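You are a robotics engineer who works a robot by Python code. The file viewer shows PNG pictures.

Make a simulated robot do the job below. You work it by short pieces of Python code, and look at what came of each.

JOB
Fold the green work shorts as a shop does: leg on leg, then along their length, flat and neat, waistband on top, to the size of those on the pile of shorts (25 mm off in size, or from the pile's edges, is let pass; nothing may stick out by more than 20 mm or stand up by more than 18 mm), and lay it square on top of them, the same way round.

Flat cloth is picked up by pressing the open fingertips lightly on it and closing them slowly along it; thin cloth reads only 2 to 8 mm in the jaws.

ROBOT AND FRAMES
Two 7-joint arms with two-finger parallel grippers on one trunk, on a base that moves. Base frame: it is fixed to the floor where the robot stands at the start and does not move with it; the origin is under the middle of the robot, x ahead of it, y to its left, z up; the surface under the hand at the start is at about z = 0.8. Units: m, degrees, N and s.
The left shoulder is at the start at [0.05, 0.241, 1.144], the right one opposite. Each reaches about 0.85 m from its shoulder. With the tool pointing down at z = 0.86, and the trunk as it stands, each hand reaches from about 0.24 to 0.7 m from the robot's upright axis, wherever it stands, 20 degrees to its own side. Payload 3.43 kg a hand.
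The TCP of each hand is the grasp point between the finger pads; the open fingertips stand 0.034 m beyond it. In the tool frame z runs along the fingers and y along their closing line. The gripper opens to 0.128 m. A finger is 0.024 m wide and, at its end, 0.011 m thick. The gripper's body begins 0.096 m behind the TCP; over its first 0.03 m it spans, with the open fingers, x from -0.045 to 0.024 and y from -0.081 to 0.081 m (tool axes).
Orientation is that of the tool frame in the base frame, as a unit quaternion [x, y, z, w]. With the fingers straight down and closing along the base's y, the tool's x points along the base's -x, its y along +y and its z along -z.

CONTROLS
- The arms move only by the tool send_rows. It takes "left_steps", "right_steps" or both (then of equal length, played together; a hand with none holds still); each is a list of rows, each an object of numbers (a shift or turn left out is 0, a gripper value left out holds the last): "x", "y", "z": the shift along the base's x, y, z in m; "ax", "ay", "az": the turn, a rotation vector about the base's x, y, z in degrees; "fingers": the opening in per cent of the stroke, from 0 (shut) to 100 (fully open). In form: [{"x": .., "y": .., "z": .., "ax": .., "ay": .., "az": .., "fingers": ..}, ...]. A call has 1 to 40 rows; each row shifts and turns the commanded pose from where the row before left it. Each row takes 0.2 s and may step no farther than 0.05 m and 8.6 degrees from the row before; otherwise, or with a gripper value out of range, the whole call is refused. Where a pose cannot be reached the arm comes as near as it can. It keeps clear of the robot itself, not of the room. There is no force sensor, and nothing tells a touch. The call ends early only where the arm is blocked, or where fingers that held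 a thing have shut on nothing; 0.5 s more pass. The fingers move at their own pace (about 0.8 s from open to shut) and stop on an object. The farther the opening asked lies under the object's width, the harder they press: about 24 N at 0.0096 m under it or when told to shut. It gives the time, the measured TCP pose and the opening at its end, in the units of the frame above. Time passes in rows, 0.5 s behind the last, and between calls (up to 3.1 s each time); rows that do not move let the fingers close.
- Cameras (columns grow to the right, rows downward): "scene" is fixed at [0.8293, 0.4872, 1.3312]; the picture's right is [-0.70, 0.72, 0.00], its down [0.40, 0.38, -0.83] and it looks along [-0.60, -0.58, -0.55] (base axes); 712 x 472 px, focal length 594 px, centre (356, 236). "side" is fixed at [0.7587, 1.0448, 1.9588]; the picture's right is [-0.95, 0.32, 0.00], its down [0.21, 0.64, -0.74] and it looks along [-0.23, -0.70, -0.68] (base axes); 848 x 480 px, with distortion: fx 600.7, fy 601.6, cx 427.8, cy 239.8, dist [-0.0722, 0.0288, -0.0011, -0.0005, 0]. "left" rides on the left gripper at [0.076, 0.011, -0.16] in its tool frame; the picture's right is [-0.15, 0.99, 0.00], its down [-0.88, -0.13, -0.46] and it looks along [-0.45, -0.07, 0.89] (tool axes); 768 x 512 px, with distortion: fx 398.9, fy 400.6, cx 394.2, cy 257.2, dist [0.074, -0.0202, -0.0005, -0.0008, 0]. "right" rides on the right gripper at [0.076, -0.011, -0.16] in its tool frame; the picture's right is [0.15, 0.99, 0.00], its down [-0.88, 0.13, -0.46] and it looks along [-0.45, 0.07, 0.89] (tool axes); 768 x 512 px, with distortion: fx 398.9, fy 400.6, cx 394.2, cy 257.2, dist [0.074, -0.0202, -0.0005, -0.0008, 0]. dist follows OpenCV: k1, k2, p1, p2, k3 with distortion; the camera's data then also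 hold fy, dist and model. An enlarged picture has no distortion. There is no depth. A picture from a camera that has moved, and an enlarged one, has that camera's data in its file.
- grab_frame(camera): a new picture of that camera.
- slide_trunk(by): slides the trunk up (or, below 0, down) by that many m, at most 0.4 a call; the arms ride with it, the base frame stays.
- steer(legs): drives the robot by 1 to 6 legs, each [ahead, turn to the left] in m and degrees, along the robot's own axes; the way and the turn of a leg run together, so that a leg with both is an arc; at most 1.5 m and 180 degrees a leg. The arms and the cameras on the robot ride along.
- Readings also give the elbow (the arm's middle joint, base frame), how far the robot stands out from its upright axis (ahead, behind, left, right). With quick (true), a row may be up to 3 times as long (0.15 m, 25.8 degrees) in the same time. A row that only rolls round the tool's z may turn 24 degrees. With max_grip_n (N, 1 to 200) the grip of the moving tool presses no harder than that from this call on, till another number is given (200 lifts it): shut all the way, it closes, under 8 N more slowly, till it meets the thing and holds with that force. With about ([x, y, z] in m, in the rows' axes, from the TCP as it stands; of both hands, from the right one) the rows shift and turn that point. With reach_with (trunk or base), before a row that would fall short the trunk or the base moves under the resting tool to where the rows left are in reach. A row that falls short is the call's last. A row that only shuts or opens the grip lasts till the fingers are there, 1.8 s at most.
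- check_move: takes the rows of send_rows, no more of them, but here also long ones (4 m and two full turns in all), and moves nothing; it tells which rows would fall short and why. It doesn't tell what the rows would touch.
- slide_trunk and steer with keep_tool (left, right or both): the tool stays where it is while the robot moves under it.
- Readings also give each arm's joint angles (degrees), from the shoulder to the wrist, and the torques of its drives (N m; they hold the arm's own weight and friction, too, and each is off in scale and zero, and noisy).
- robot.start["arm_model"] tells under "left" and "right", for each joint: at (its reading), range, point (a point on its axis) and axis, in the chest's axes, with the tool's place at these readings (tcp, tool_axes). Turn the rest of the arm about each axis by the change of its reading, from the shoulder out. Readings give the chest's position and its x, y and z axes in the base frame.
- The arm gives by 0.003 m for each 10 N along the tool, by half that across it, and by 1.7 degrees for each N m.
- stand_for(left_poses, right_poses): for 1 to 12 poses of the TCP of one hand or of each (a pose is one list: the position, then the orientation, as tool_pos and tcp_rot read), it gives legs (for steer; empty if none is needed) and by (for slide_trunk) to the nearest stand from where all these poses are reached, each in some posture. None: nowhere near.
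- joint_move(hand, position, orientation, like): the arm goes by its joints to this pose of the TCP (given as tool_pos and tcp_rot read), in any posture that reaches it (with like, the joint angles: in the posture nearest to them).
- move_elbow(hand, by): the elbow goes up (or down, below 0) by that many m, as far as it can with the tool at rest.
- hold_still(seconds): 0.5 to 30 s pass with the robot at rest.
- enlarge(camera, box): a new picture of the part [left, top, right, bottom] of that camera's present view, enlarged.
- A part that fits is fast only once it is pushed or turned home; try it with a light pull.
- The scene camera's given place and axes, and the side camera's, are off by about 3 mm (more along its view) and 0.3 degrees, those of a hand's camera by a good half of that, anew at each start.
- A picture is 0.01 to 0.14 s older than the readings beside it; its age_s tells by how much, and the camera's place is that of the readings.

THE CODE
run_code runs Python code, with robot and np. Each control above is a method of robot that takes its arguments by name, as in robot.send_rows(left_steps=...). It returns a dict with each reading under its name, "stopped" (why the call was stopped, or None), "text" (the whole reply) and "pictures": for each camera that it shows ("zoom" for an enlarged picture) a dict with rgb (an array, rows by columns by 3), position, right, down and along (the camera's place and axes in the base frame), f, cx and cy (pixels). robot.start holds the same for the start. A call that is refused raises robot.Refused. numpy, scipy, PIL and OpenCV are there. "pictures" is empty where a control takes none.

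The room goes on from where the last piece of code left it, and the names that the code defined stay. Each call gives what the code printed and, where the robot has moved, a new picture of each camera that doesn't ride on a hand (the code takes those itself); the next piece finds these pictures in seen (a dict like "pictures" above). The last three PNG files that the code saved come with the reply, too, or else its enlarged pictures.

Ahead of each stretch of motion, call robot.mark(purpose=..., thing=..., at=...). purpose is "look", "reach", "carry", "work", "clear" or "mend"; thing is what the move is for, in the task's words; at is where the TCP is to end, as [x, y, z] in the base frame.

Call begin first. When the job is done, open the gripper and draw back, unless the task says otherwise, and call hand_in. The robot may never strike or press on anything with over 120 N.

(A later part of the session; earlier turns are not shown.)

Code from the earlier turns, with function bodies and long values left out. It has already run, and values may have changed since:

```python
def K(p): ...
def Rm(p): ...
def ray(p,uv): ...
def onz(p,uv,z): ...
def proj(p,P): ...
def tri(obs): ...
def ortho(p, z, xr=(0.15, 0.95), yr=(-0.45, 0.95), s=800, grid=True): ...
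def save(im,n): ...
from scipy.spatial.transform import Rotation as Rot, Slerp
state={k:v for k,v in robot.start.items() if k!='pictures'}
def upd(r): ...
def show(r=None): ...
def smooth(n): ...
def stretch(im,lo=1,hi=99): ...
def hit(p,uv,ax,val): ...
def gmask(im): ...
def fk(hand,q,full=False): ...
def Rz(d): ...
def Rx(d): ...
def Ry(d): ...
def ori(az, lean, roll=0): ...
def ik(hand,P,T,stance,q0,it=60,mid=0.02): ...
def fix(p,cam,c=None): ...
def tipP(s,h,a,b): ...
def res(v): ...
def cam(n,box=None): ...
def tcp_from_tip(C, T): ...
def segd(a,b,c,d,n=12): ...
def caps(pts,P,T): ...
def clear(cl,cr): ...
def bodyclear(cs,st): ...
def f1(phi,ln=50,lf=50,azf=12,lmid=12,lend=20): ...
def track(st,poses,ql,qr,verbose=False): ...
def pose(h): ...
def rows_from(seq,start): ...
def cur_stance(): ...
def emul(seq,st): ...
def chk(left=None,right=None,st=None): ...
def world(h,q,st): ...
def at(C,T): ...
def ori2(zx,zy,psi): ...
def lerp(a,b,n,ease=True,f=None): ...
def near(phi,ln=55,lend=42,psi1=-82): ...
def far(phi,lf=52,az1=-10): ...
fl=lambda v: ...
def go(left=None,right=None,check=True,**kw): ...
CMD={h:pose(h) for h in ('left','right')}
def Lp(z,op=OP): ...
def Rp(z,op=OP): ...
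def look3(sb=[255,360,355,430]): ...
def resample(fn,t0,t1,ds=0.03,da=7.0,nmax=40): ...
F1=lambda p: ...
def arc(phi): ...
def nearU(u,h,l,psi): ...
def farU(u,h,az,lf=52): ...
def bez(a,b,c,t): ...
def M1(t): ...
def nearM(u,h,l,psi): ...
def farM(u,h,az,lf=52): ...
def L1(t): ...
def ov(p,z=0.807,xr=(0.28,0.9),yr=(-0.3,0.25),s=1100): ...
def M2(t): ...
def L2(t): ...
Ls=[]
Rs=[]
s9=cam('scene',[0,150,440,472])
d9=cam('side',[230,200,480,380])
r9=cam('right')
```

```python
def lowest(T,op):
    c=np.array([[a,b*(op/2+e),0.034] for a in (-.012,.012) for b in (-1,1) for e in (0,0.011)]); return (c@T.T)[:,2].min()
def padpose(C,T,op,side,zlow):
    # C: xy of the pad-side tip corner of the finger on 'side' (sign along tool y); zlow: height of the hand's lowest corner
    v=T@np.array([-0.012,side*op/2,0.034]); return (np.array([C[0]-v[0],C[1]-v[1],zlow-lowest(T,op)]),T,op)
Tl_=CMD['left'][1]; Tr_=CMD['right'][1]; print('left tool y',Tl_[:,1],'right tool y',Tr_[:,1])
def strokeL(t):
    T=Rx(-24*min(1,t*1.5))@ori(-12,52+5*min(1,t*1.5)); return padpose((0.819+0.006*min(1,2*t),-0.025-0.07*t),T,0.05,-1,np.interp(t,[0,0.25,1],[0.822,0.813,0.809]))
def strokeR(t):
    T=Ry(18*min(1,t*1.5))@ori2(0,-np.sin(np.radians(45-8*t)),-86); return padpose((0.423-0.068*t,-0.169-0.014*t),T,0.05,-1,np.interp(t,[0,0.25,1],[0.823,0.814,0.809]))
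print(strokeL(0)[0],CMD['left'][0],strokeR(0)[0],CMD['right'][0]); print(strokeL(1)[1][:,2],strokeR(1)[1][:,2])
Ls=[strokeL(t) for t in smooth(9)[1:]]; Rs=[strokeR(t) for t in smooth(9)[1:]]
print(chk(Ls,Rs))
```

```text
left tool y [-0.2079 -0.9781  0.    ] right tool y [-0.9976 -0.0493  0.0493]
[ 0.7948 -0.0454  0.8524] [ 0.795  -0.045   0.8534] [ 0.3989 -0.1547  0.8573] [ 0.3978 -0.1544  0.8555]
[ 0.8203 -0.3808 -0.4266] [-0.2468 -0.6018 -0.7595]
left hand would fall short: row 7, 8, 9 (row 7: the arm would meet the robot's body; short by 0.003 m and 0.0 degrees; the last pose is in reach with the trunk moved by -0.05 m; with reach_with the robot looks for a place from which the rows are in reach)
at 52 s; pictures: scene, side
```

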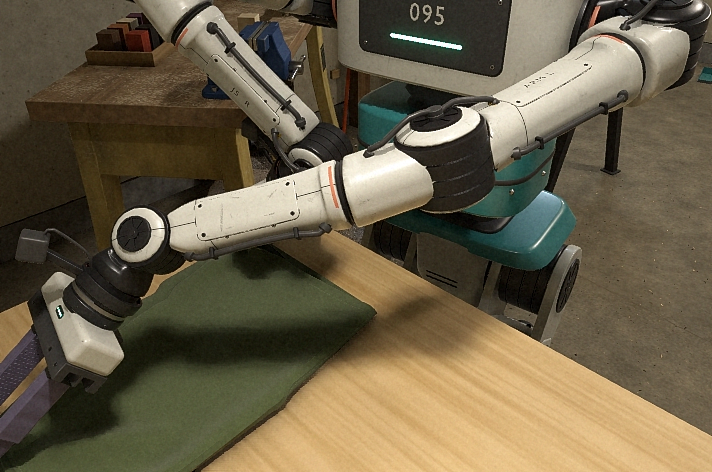

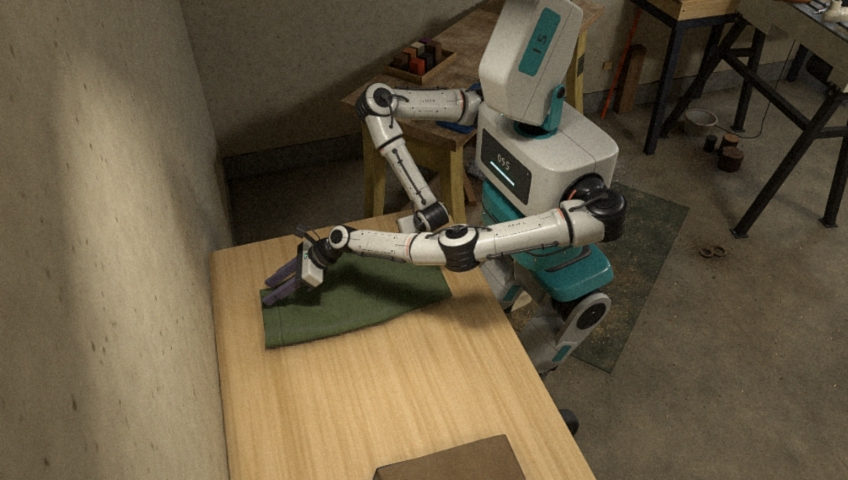

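```python
def bodylow(P,T): 
    c=np.array([[a,b,z] for a in (-.045,.024) for b in (-.081,.081) for z in (-0.096,-0.126)]); return (P+c@T.T)[:,2].min()
def mkL(az,roll,lean,op1,dy=0.066):
    def f(t):
        k=min(1,t*1.2); T=ori(-12+(az+12)*k,52+(lean-52)*k,-roll*min(1,2*t))
        return padpose((0.819+0.004*min(1,2*t),-0.025-dy*t),T,0.05+(op1-0.05)*t,-1,np.interp(t,[0,0.25,1],[0.822,0.813,0.809]))
    return f
for az,roll,lean,op1 in ((-25,15,54,0.035),(-35,10,54,0.035),(-30,20,52,0.035),(-20,25,50,0.035),(-40,15,54,0.035),(-35,20,54,0.03)):
    f=mkL(az,roll,lean,op1); Ls=[f(t) for t in smooth(9)[1:]]
    q,e,a,pts=ik('left',Ls[-1][0],Ls[-1][1],cur_stance(),state['left_joint angles'],mid=0)
    print(az,roll,lean,round(bodylow(*Ls[-1][:2]),3),np.round(q),chk(Ls)[:110])
print(bodylow(*Rs[-1][:2]))
```

```text
-25 15 54 0.843 [ 71. -23. -86.  11. -90.  21.  -0.] left hand would fall short: row 7, 8, 9 (row 7: the arm would meet the robot's body; short by 0.007 m and 2.0 
-35 10 54 0.849 [ 71. -23. -80.   8. -77.  26. -28.] left hand would fall short: row 6, 7, 8, 9 (row 6: the arm would meet the robot's body; short by 0.003 m and 2
-30 20 52 0.842 [ 72. -23. -66.   2. -80.  30. -28.] left hand would fall short: row 6, 7, 8, 9 (row 6: the arm is stretched; short by 0.006 m and 3.0 degrees; the
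-20 25 50 0.84 [ 72. -23. -78.   8. -84.  25.  -2.] left hand would fall short: row 6, 7, 8, 9 (row 6: the arm would meet the robot's body; short by 0.006 m and 1
-40 15 54 0.843 [ 71. -23. -61.   2. -78.  34. -45.] left hand would fall short: row 6, 7, 8, 9 (row 6: the arm is stretched; short by 0.007 m and 5.0 degrees; the
-35 20 54 0.837 [ 68. -19. -66.  16. -84.  30. -26.] left hand would fall short: row 6, 7, 8, 9 (row 6: the arm is stretched; short by 0.007 m and 4.0 degrees; the
0.8739420953111957
at 52 s; pictures: scene, side
```

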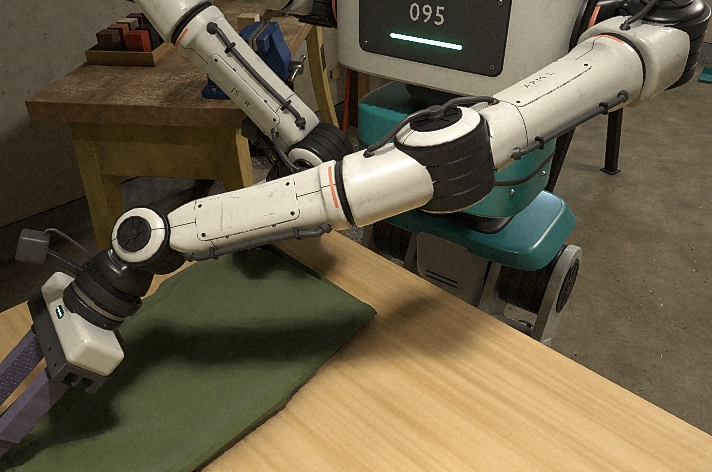

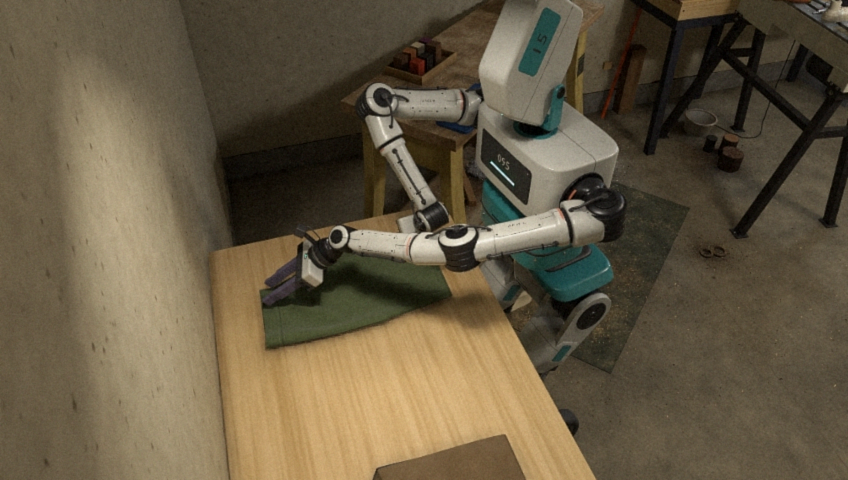

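```python
robot.mark(purpose='work',thing='green work shorts: smooth the pinched corners flat',at=fl(strokeR(1)[0]))
r=upd(robot.steer(legs=[[0,-9]],keep_tool='both')); show(r)
CMD={h:pose(h) for h in ('left','right')}
f=mkL(-15,15,52,0.04,0.07); Ls=[f(t) for t in smooth(9)[1:]]; Rs=[strokeR(t) for t in smooth(9)[1:]]
print(chk(Ls,Rs),bodylow(*Ls[-1][:2]))
save(np.vstack([cam('right')['rgb'],cam('left')['rgb']]),'r.png')
```

```text
stopped None
time 54.5
left_tool_pos [0.7954, -0.0463, 0.8535]
left_tcp_rot [0.893, -0.092, 0.438, 0.045]
left_gripper_width 0.0504
left_joint angles [80.0, -0.5, -104.0, 55.9, -144.0, 45.3, 75.9]
left_elbow [0.444, 0.224, 1.086]
right_tool_pos [0.3982, -0.1553, 0.8558]
right_tcp_rot [0.678, -0.629, 0.26, 0.279]
right_gripper_width 0.0496
right_joint angles [106.3, -1.4, -128.1, 111.0, 104.2, -92.7, 7.1]
right_elbow [0.438, -0.213, 1.219]
robot x, y, heading [0.0904, 0.0034, -0.1]
chest position [0.0882, 0.0066, 1.1444]
stands out [0.75, 0.28, 0.29, 0.3]
every row is in reach 0.8482496012857768
at 55 s; pictures: scene, side, r.png
```

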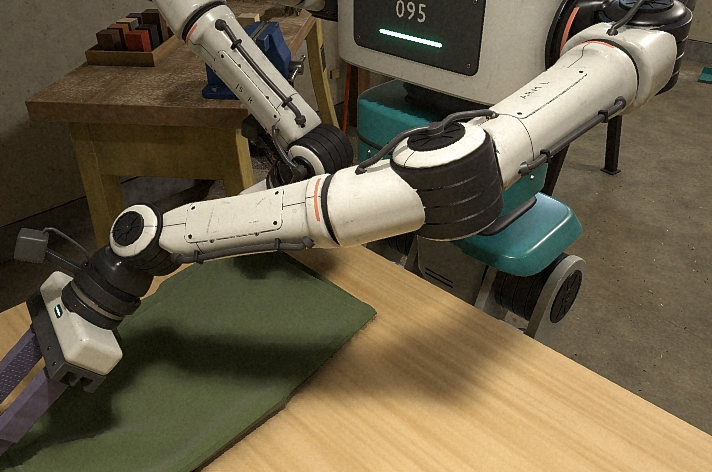

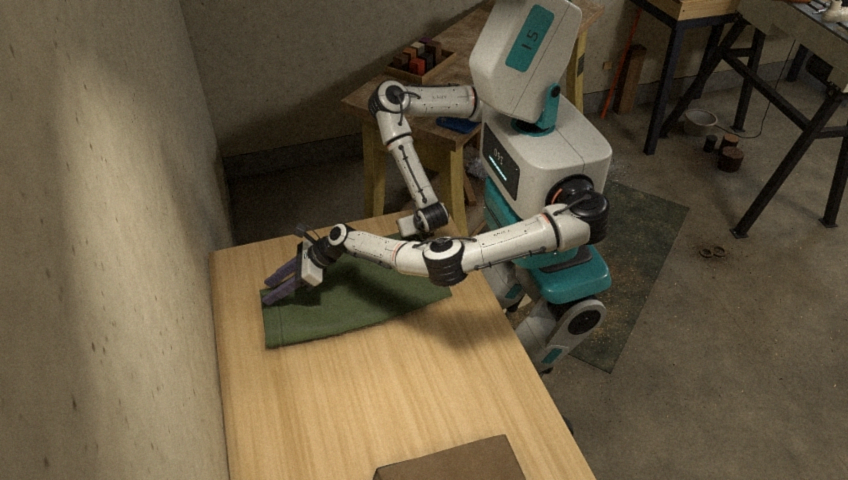

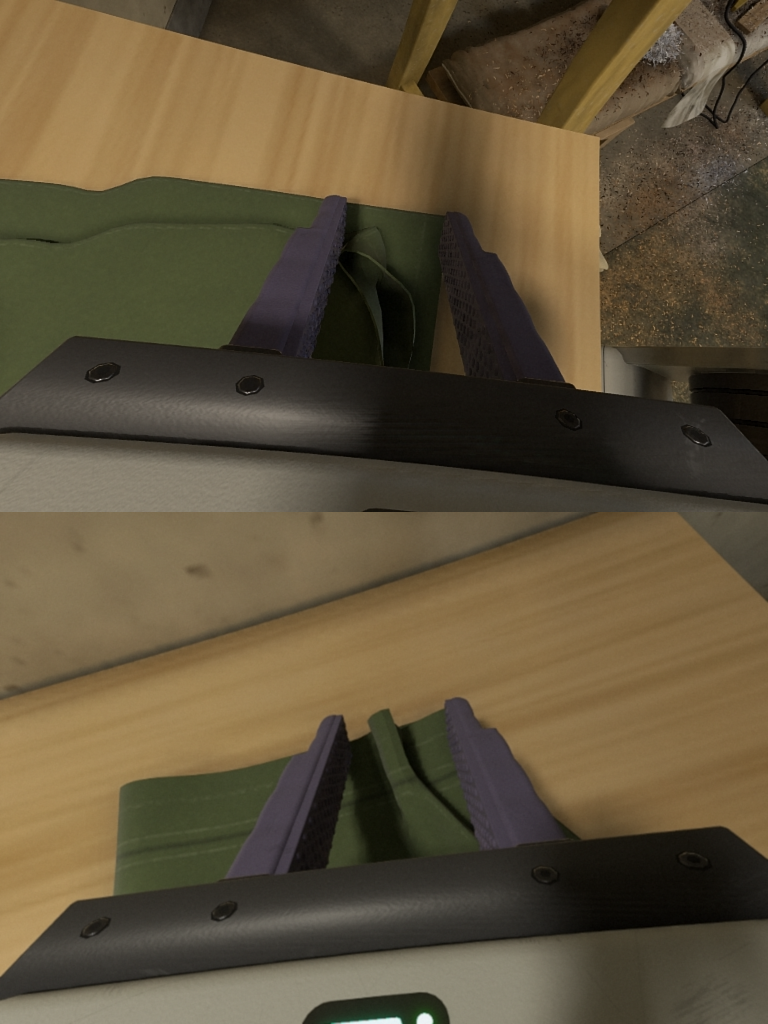

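```python
r=go(Ls,Rs)
save(np.vstack([cam('right')['rgb'],cam('left')['rgb']]),'r.png'); save(stretch(cam('side',[250,255,340,355])['rgb']),'z1.png')
```

```text
left err mm [ 0.  -0.4  0.3] deg [-0.07  0.06 -0.1 ] tip [ 0.818  -0.1141  0.8173] w 0.0417 q [75.8, -5.4, -98.5, 44.1, -136.1, 30.9, 71.2] tau [14.89, -1.53, 4.47, 1.13, -0.27, -0.62, 0.15]
right err mm [-0.1  0.3  0.1] deg [ 0.16 -0.01  0.21] tip [ 0.3315 -0.1841  0.8217] w 0.0496 q [103.5, 10.3, -124.9, 117.5, 109.6, -89.9, -3.7] tau [11.25, 0.73, 4.49, -1.0, 0.48, -0.76, -0.05]
t 56.7
at 57 s; pictures: scene, side, r.png, z1.png
```

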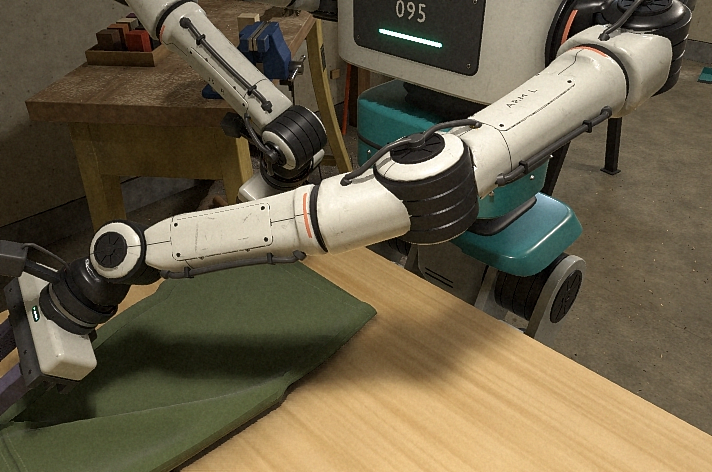

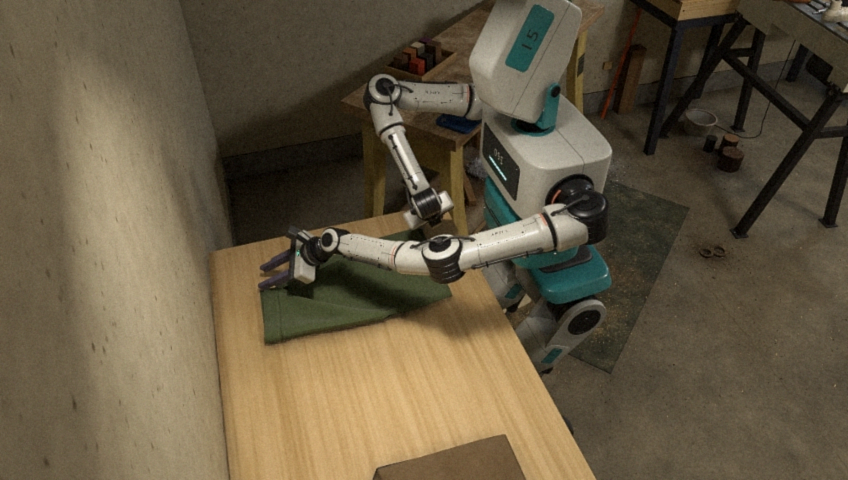

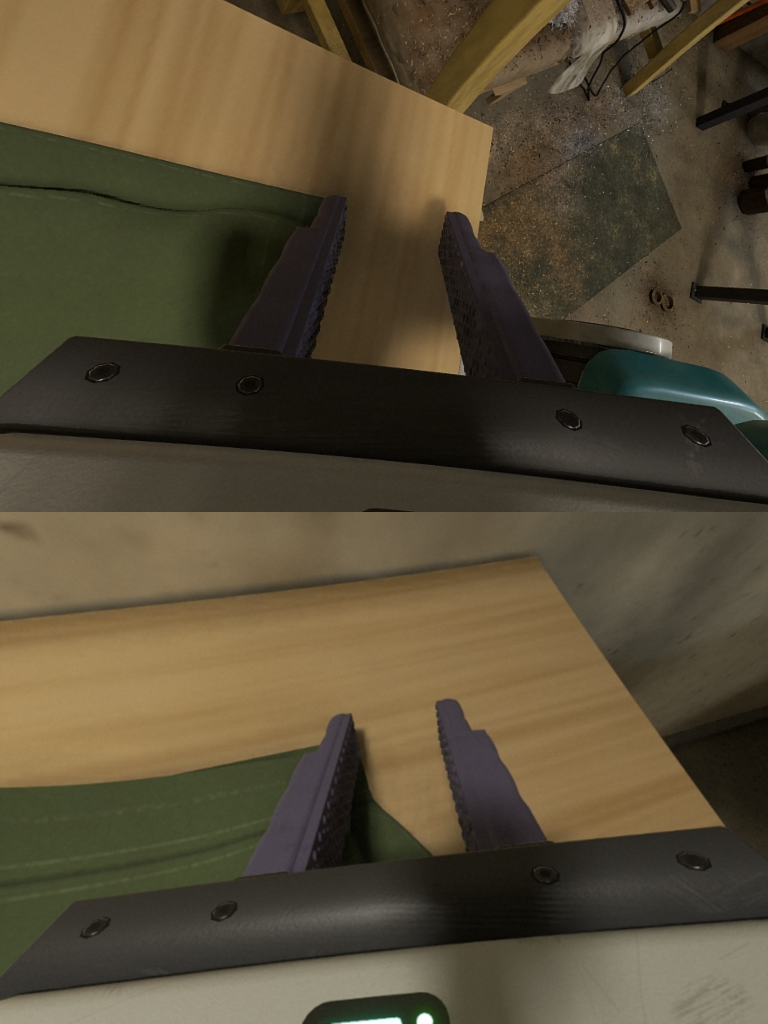

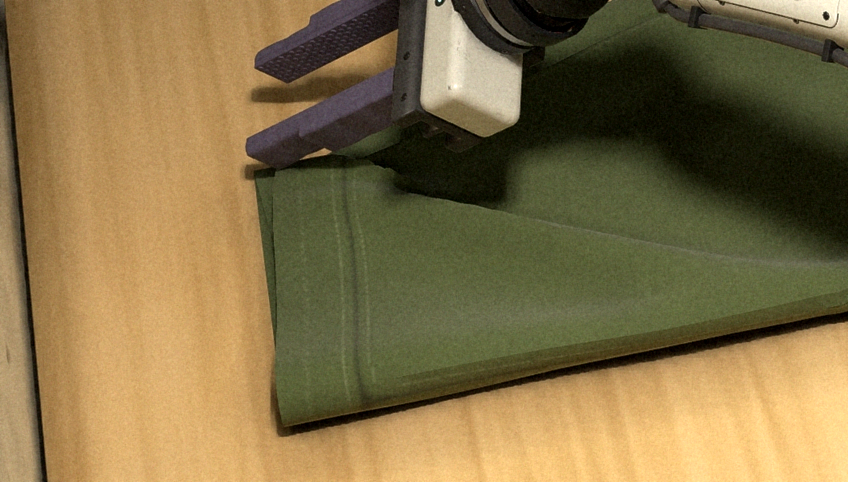

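```python
def path(poses,ds=0.04,da=7.5,f=None):
    # smooth path through poses (Bezier on position, piecewise slerp)
    from scipy.special import comb
    n=len(poses)-1; sl=Slerp(np.linspace(0,1,n+1),Rot.from_matrix([p[1] for p in poses]))
    def fn(t):
        P=sum(comb(n,i)*t**i*(1-t)**(n-i)*np.array(poses[i][0]) for i in range(n+1)); 
        return (P,sl(t).as_matrix())+(() if f is None else (f(t),))
    return fn
La=(CMD['left'][0]+[0,-0.005,0.09],CMD['left'][1]); Lb=at([0.74,0.02,0.96],ori(-35,35))
Ra=(CMD['right'][0]+[-0.005,-0.005,0.09],CMD['right'][1]); Rb=at([0.47,-0.19,0.96],ori(-88,15))
fL=path([CMD['left'],La,Lb]); fR=path([CMD['right'],Ra,Rb])
Ls,Rs=resample(lambda t:(fL(t),fR(t)),0,1)
robot.mark(purpose='clear',thing='green work shorts',at=fl(Rb[0]))
r=go(Ls,Rs)
s10=cam('scene'); d10=cam('side',[230,200,480,380]); r10=cam('right'); l10=cam('left')
save(np.vstack([r10['rgb'],l10['rgb']]),'r.png'); save(stretch(d10['rgb']),'z1.png'); save(stretch(np.hstack([ov(s10,0.807),ov(d10,0.807)])),'o.png')
```

```text
left err mm [-0.9 -0.3  0.7] deg [-0.14  0.11 -0.1 ] tip [0.739  0.0196 0.9607] w 0.0417 q [98.2, 21.0, -94.7, 76.3, -95.6, 57.5, 24.1] tau [15.23, -0.08, 6.25, -0.59, -0.02, -0.55, 0.14]
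right err mm [-0.1 -0.3  0.4] deg [-0.21 -0.   -0.12] tip [ 0.4699 -0.1904  0.9603] w 0.0496 q [124.2, 36.2, -113.7, 116.4, 108.6, -91.1, -20.0] tau [10.97, -1.1, 5.4, -3.58, 0.0, -0.46, 0.1]
t 59.2
at 59 s; pictures: scene, side, r.png, z1.png, o.png
```

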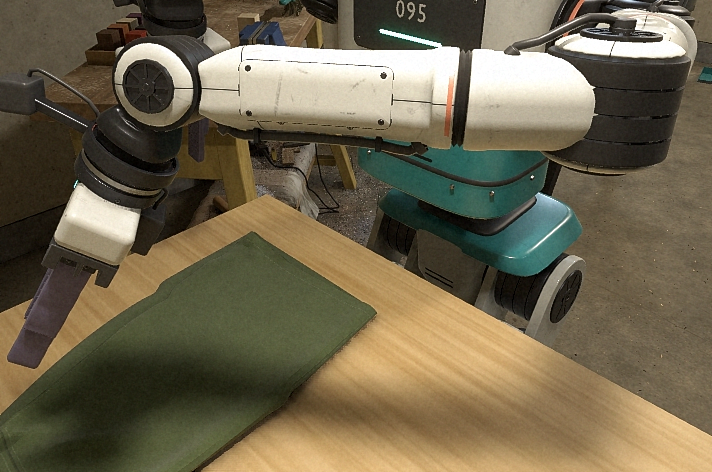

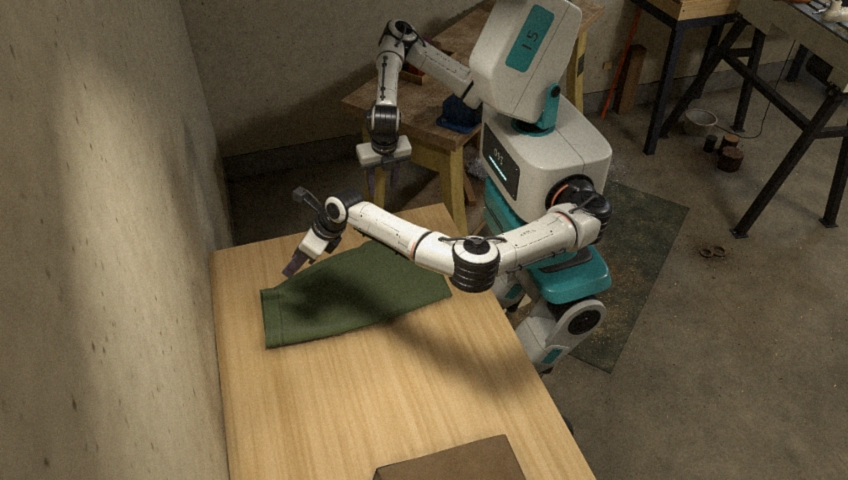

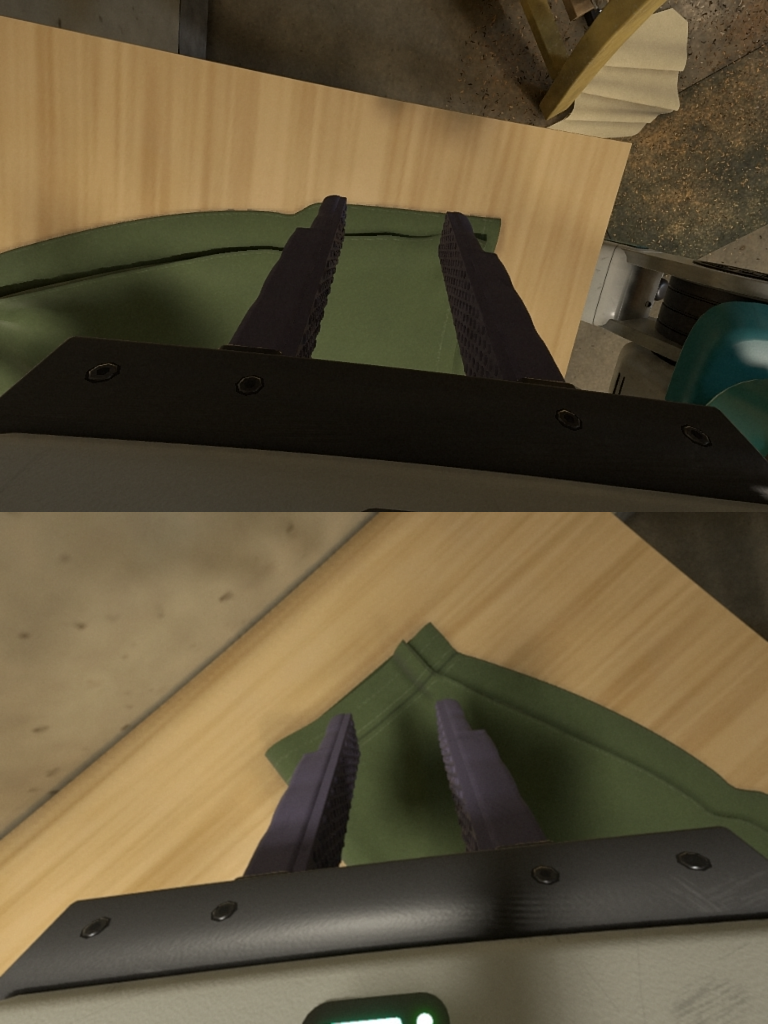

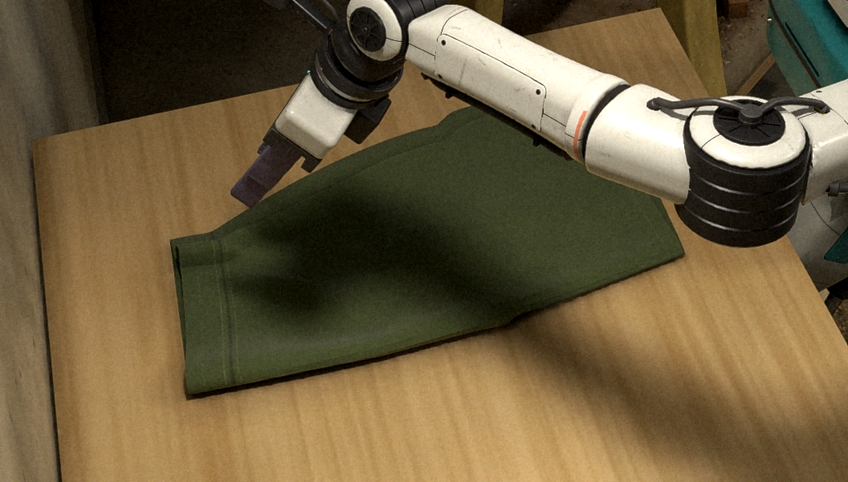

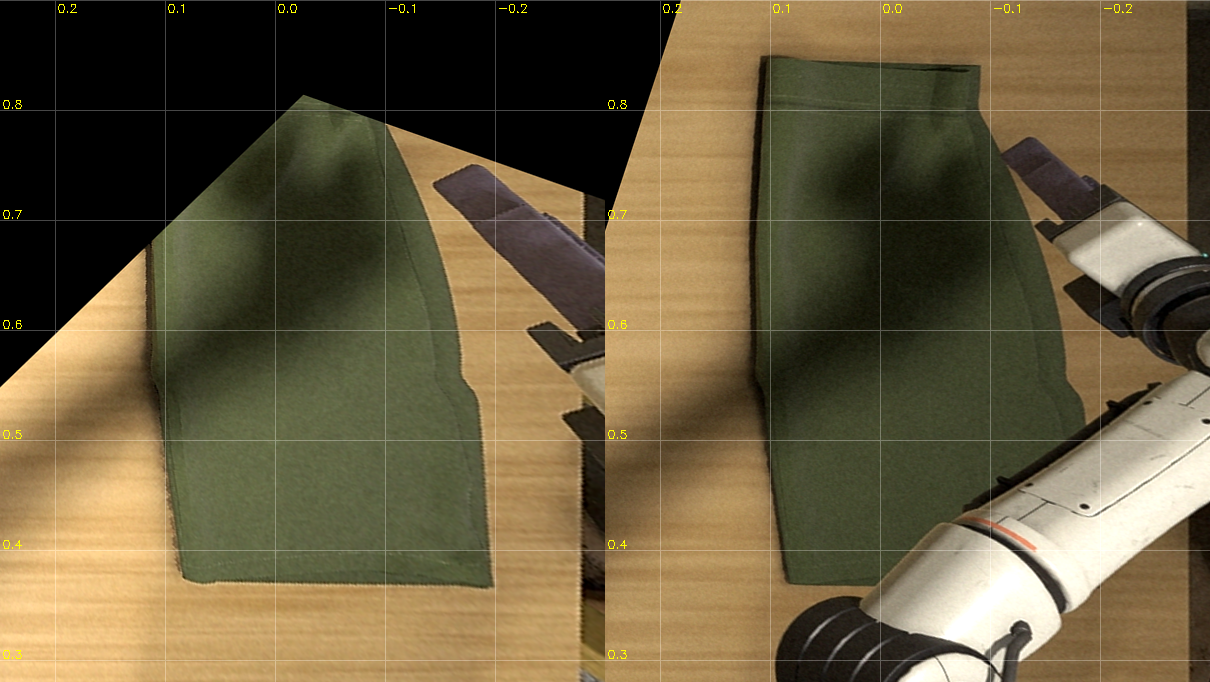

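```python
rz10=cam('right',[0,150,520,380]); lz10=cam('left',[240,80,768,360]); sz=cam('scene',[0,210,330,440])
o1=ortho(rz10,0.805,xr=(0.34,0.87),yr=(-0.24,0.0),s=1700); o2=ortho(lz10,0.805,xr=(0.34,0.87),yr=(-0.24,0.0),s=1700); o3=ortho(sz,0.805,xr=(0.34,0.87),yr=(-0.24,0.0),s=1700)
save(stretch(np.hstack([o1,o2,o3])),'o.png')
save(stretch(cam('left',[360,90,500,200])['rgb']),'l.png'); save(stretch(cam('scene',[220,215,390,335])['rgb']),'z1.png')
```

```text
at 59 s; pictures: o.png, l.png, z1.png
```

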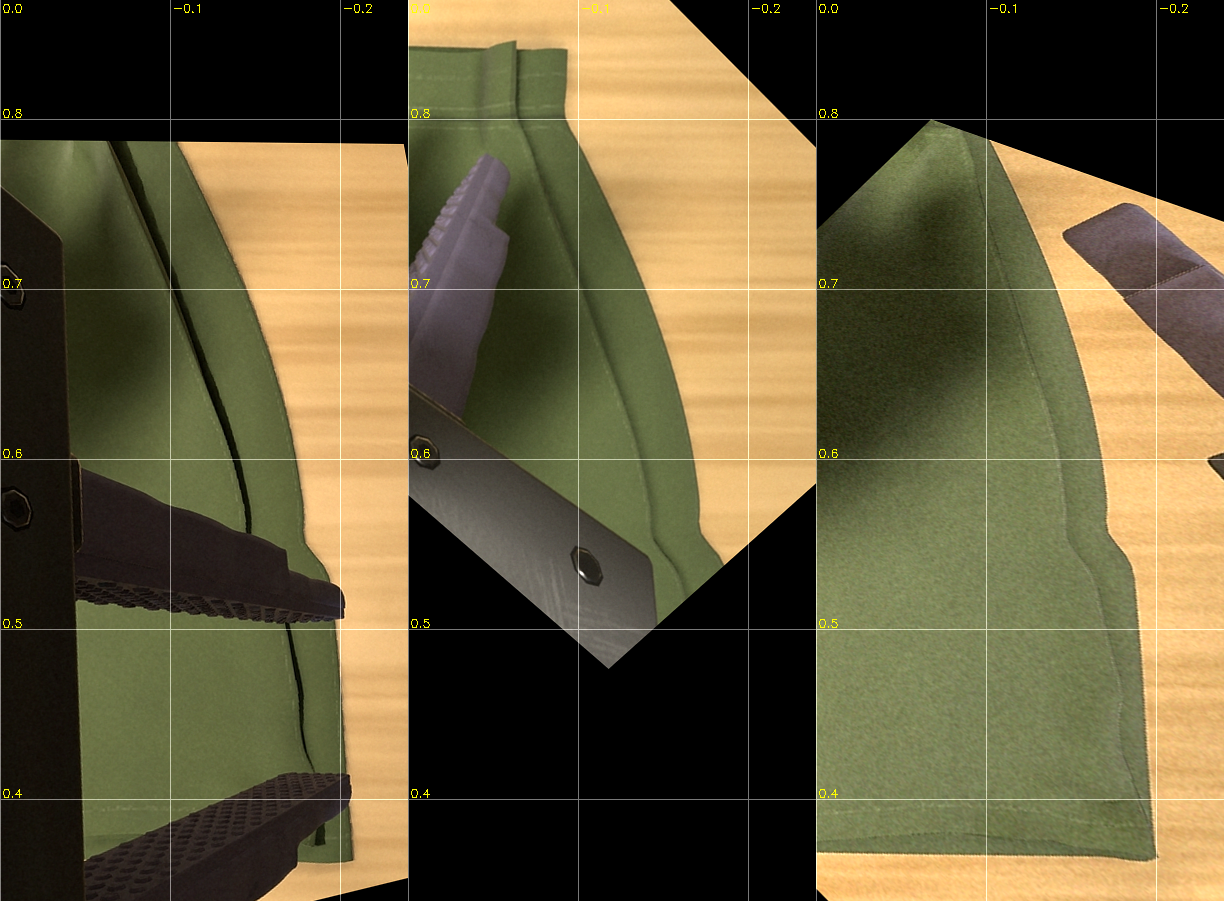

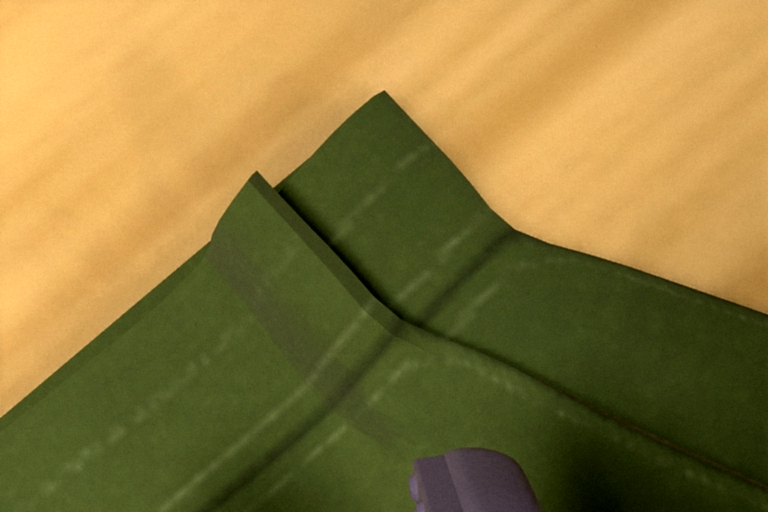

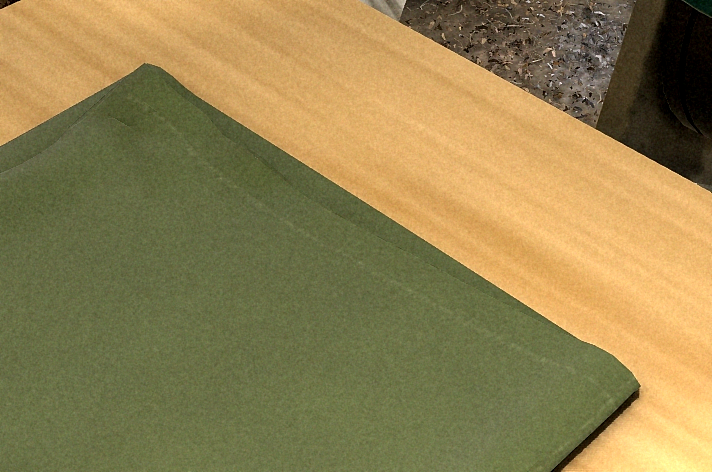

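```python
AZ=16; nrm=np.array([np.sin(np.radians(AZ)),-np.cos(np.radians(AZ)),0]); E=np.array([0.672,-0.113,0]); DIN=0.030; OP2=0.04
Tm=ori(AZ,30,-3); print('tool y',Tm[:,1])
def Mp(z,op,T=Tm,shift=np.zeros(3)):
    C=E-nrm*DIN+nrm*op/2+shift; C=np.array([C[0],C[1],z]); v=T@np.array([0,-op/2,0]); C[2]-=v[2]   # z is the inner finger's height
    return at(C,T)+(op,)
fR=path([CMD['right'],at([0.66,-0.12,0.95],ori(-30,22)),Mp(0.826,OP2)[:2]],f=lambda t:OP2)
Rs,=resample(lambda t:(fR(t),),0,1); print(len(Rs))
print(chk(right=Rs[::2]+[Mp(0.805,OP2),Mp(0.805,0.004),at([0.665,-0.115,0.82],ori(5,30,45))]))
print(ori(5,30,45)[:,2])
```

```text
tool y [ 0.2753 -0.9599  0.0523]
18
every row is in reach
[ 0.4447  0.6536 -0.6124]
at 59 s; pictures: scene, side
```

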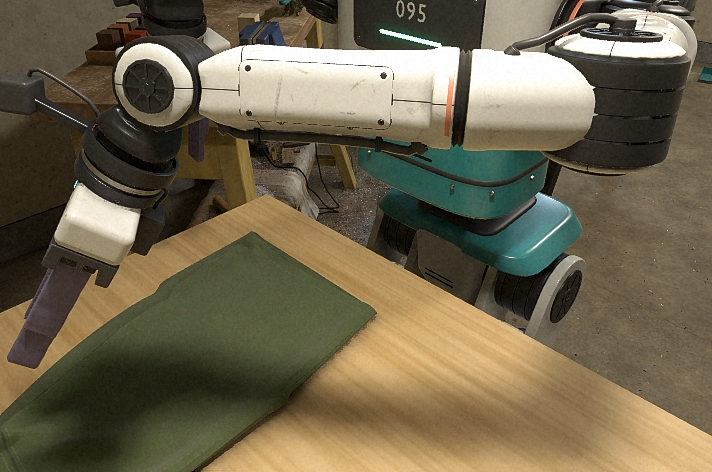

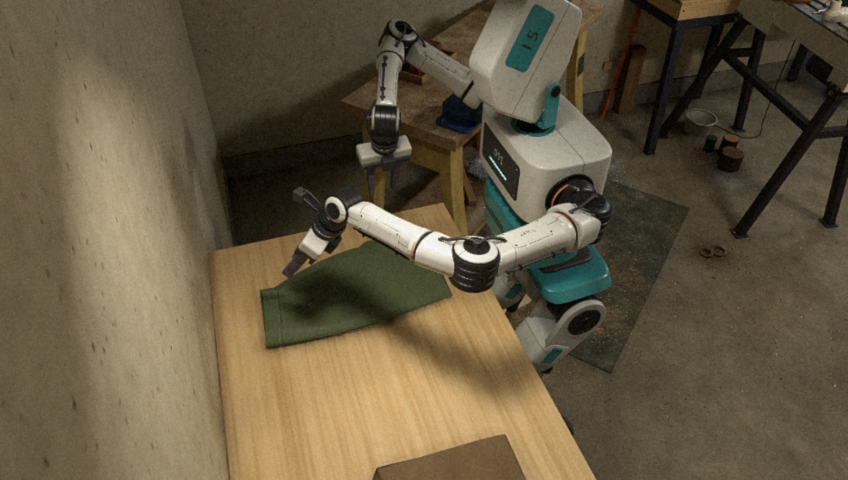

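```python
robot.mark(purpose='mend',thing='green work shorts: draw the top leg out to the lower leg\'s edge',at=fl(Mp(0.805,OP2)[0]))
r=go(right=Rs)
r11=cam('right',[230,110,570,340]); save(stretch(r11['rgb']),'r.png'); l11=cam('left',[420,130,768,360]); save(stretch(l11['rgb']),'l.png')
save(stretch(np.hstack([ortho(r11,0.813,xr=(0.6,0.76),yr=(-0.2,-0.04),s=3500),ortho(l11,0.813,xr=(0.6,0.76),yr=(-0.2,-0.04),s=3500)])),'o.png')
```

```text
right err mm [ 0.1 -0.5 -0.4] deg [-0.11 -0.16  0.07] tip [ 0.6695 -0.1039  0.8266] w 0.0395 q [102.2, 27.6, -120.6, 98.2, 65.8, -50.3, -113.5] tau [13.96, 0.13, 6.47, -2.5, -0.23, 0.22, 0.06]
t 63.2
at 63 s; pictures: scene, side, r.png, l.png, o.png
```

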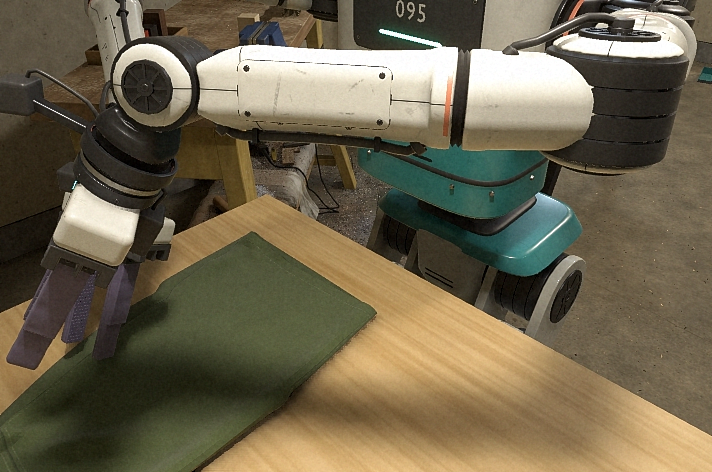

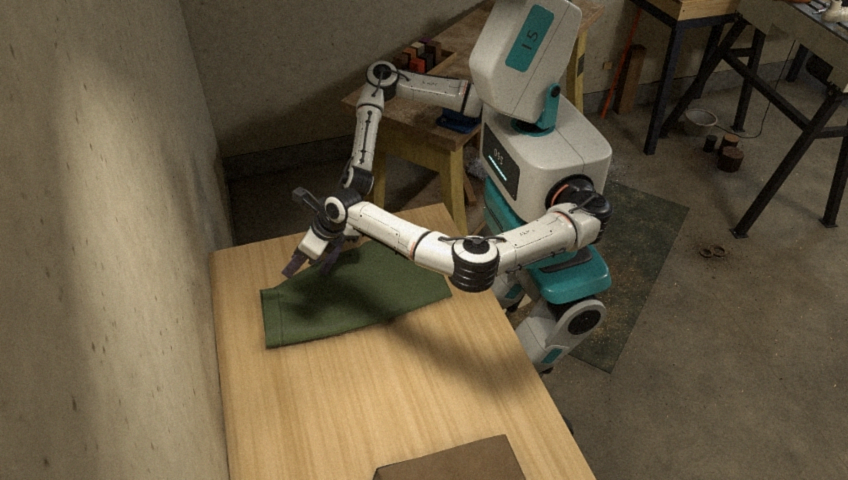

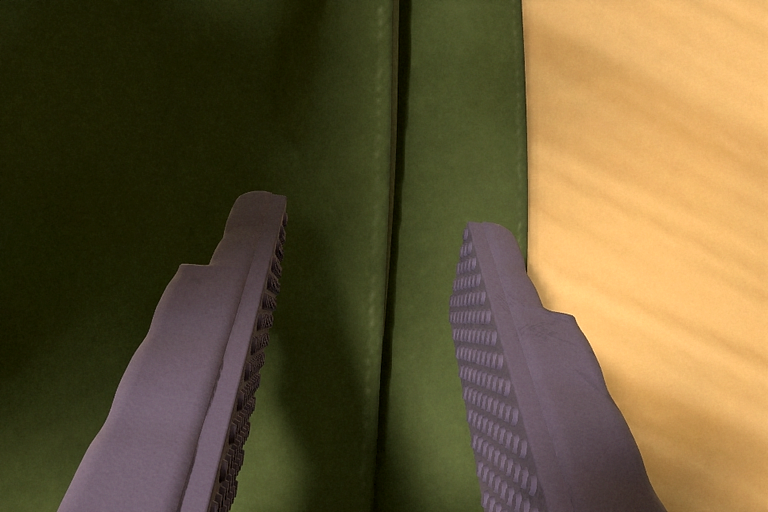

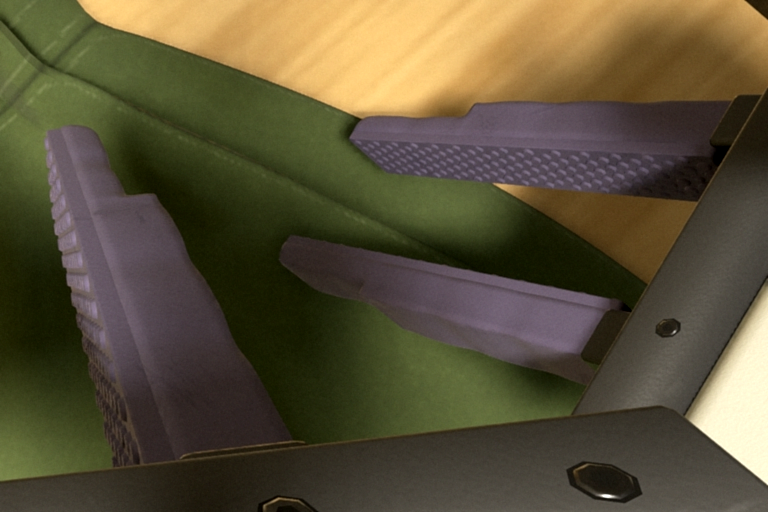

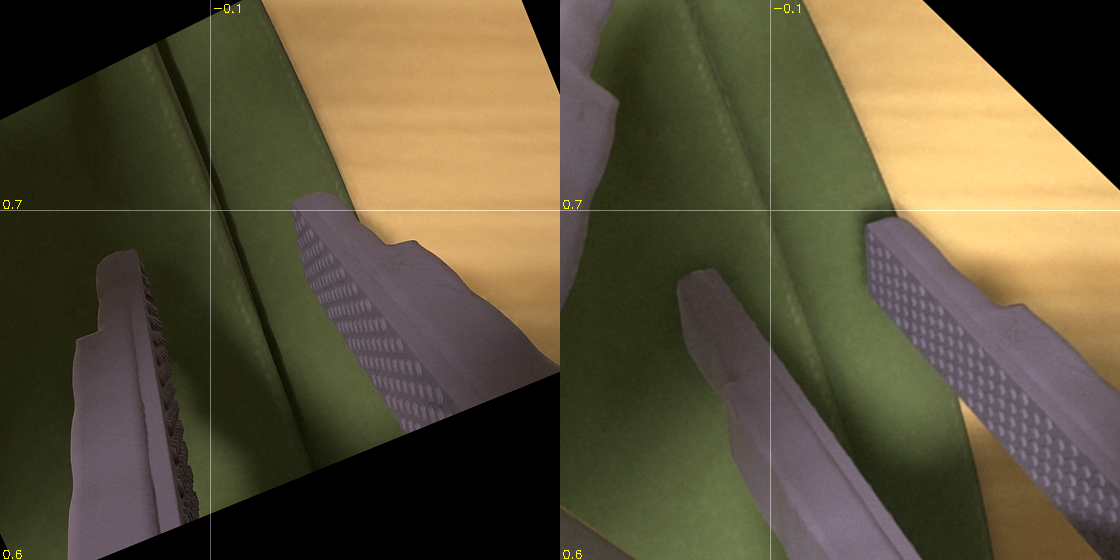

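```python
ZP=0.8055
r=go(right=[Mp(0.815,OP2),Mp(0.808,OP2),Mp(ZP,OP2),Mp(ZP,OP2)]+[Mp(ZP,o) for o in np.linspace(OP2,0.016,7)[1:]])
save(stretch(cam('right',[230,110,570,340])['rgb']),'r.png'); save(stretch(cam('left',[420,130,768,360])['rgb']),'l.png'); save(stretch(cam('scene',[30,290,190,410])['rgb']),'z1.png')
```

```text
right err mm [-0.2 -0.8  0.7] deg [-0.04 -0.27 -0.15] tip [ 0.6659 -0.0927  0.8066] w 0.0137 q [99.4, 25.6, -120.7, 97.2, 62.3, -50.2, -110.1] tau [13.35, -0.22, 6.81, -2.13, -0.3, 0.16, 0.07]
t 65.5
at 66 s; pictures: scene, side, r.png, l.png, z1.png
```

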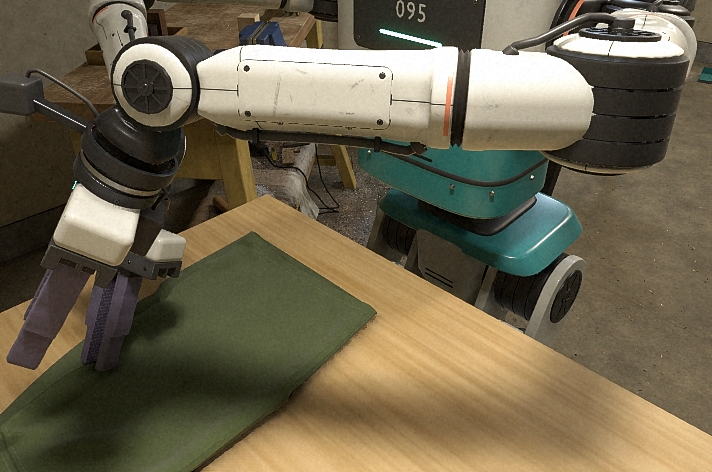

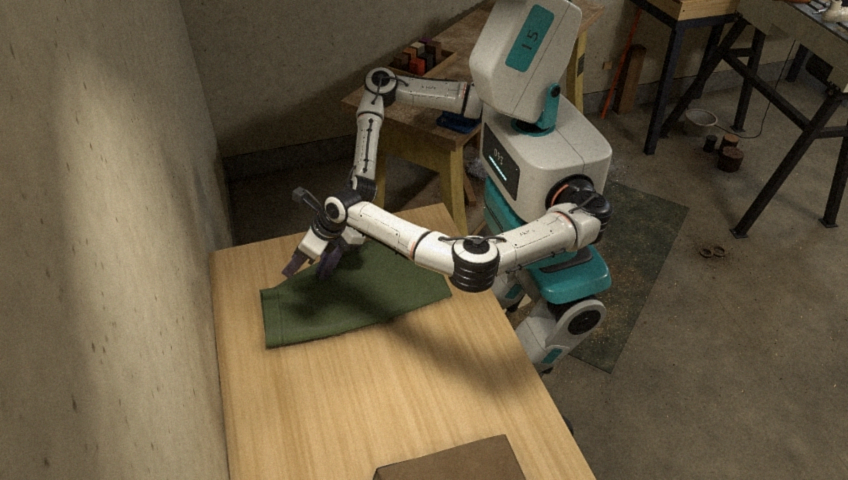

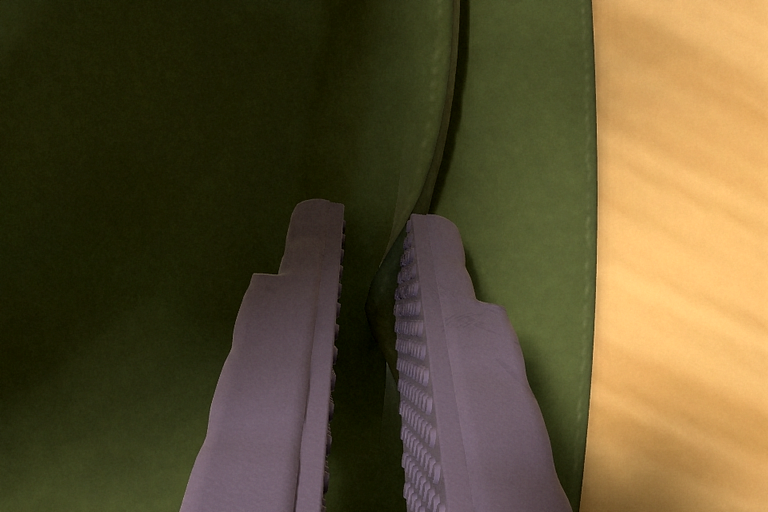

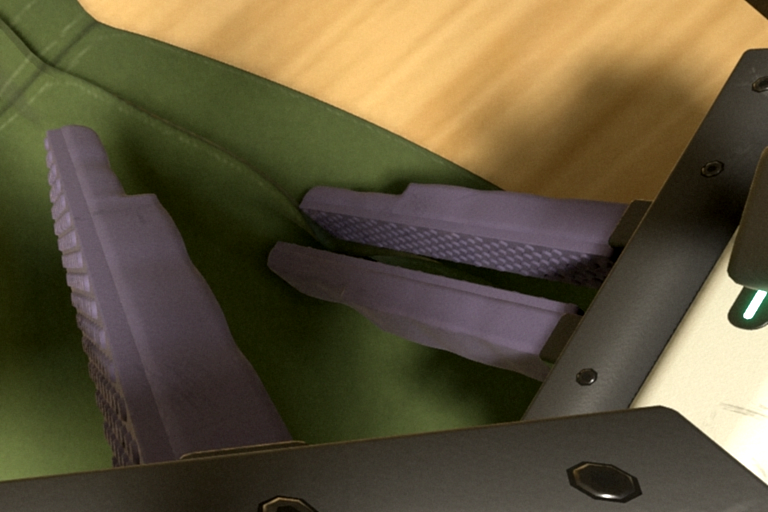

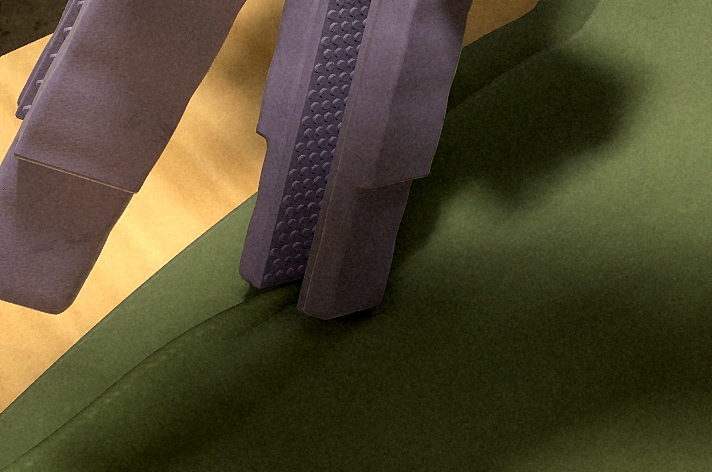

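```python
C0=E-nrm*DIN+nrm*0.002
def Pull(d,z,roll,op=0.0): return at([C0[0]-0.1*d,C0[1]-d,z],ori(AZ,30,roll))+(op,)
seq=[Mp(ZP,0.009)[:2]+(0.0,),Mp(ZP,0.004)[:2]+(0.0,),Mp(ZP,0.004)[:2]+(0.0,),Mp(ZP,0.004)[:2]+(0.0,),Mp(ZP,0.004)[:2]+(0.0,)]
seq+=[Pull(0.0,0.813,1),Pull(0.002,0.819,7),Pull(0.006,0.822,14),Pull(0.011,0.823,21),Pull(0.016,0.823,28),Pull(0.020,0.823,34),Pull(0.022,0.823,38)]
r=go(right=seq)
def lookF():
    global lA,sA,dA
    lA=cam('left',[240,80,768,360]); sA=cam('scene'); dA=cam('side',[230,200,480,380])
    k=dict(xr=(0.34,0.87),yr=(-0.24,0.14),s=1150)
    save(stretch(np.hstack([ortho(lA,0.807,**k),ortho(sA,0.807,**k),ortho(dA,0.807,**k)])),'o.png')
lookF(); save(stretch(cam('right',[130,40,670,360])['rgb']),'r.png')
```

```text
right err mm [-0.  -0.7 -0.6] deg [ 0.21 -0.18  0.02] tip [ 0.6621 -0.1087  0.8225] w 0.002 q [80.3, 48.6, -100.1, 87.7, 116.5, -31.6, -166.9] tau [13.56, 0.38, 7.11, -0.29, 0.29, 0.64, 0.05]
t 68.3
at 68 s; pictures: scene, side, o.png, r.png
```

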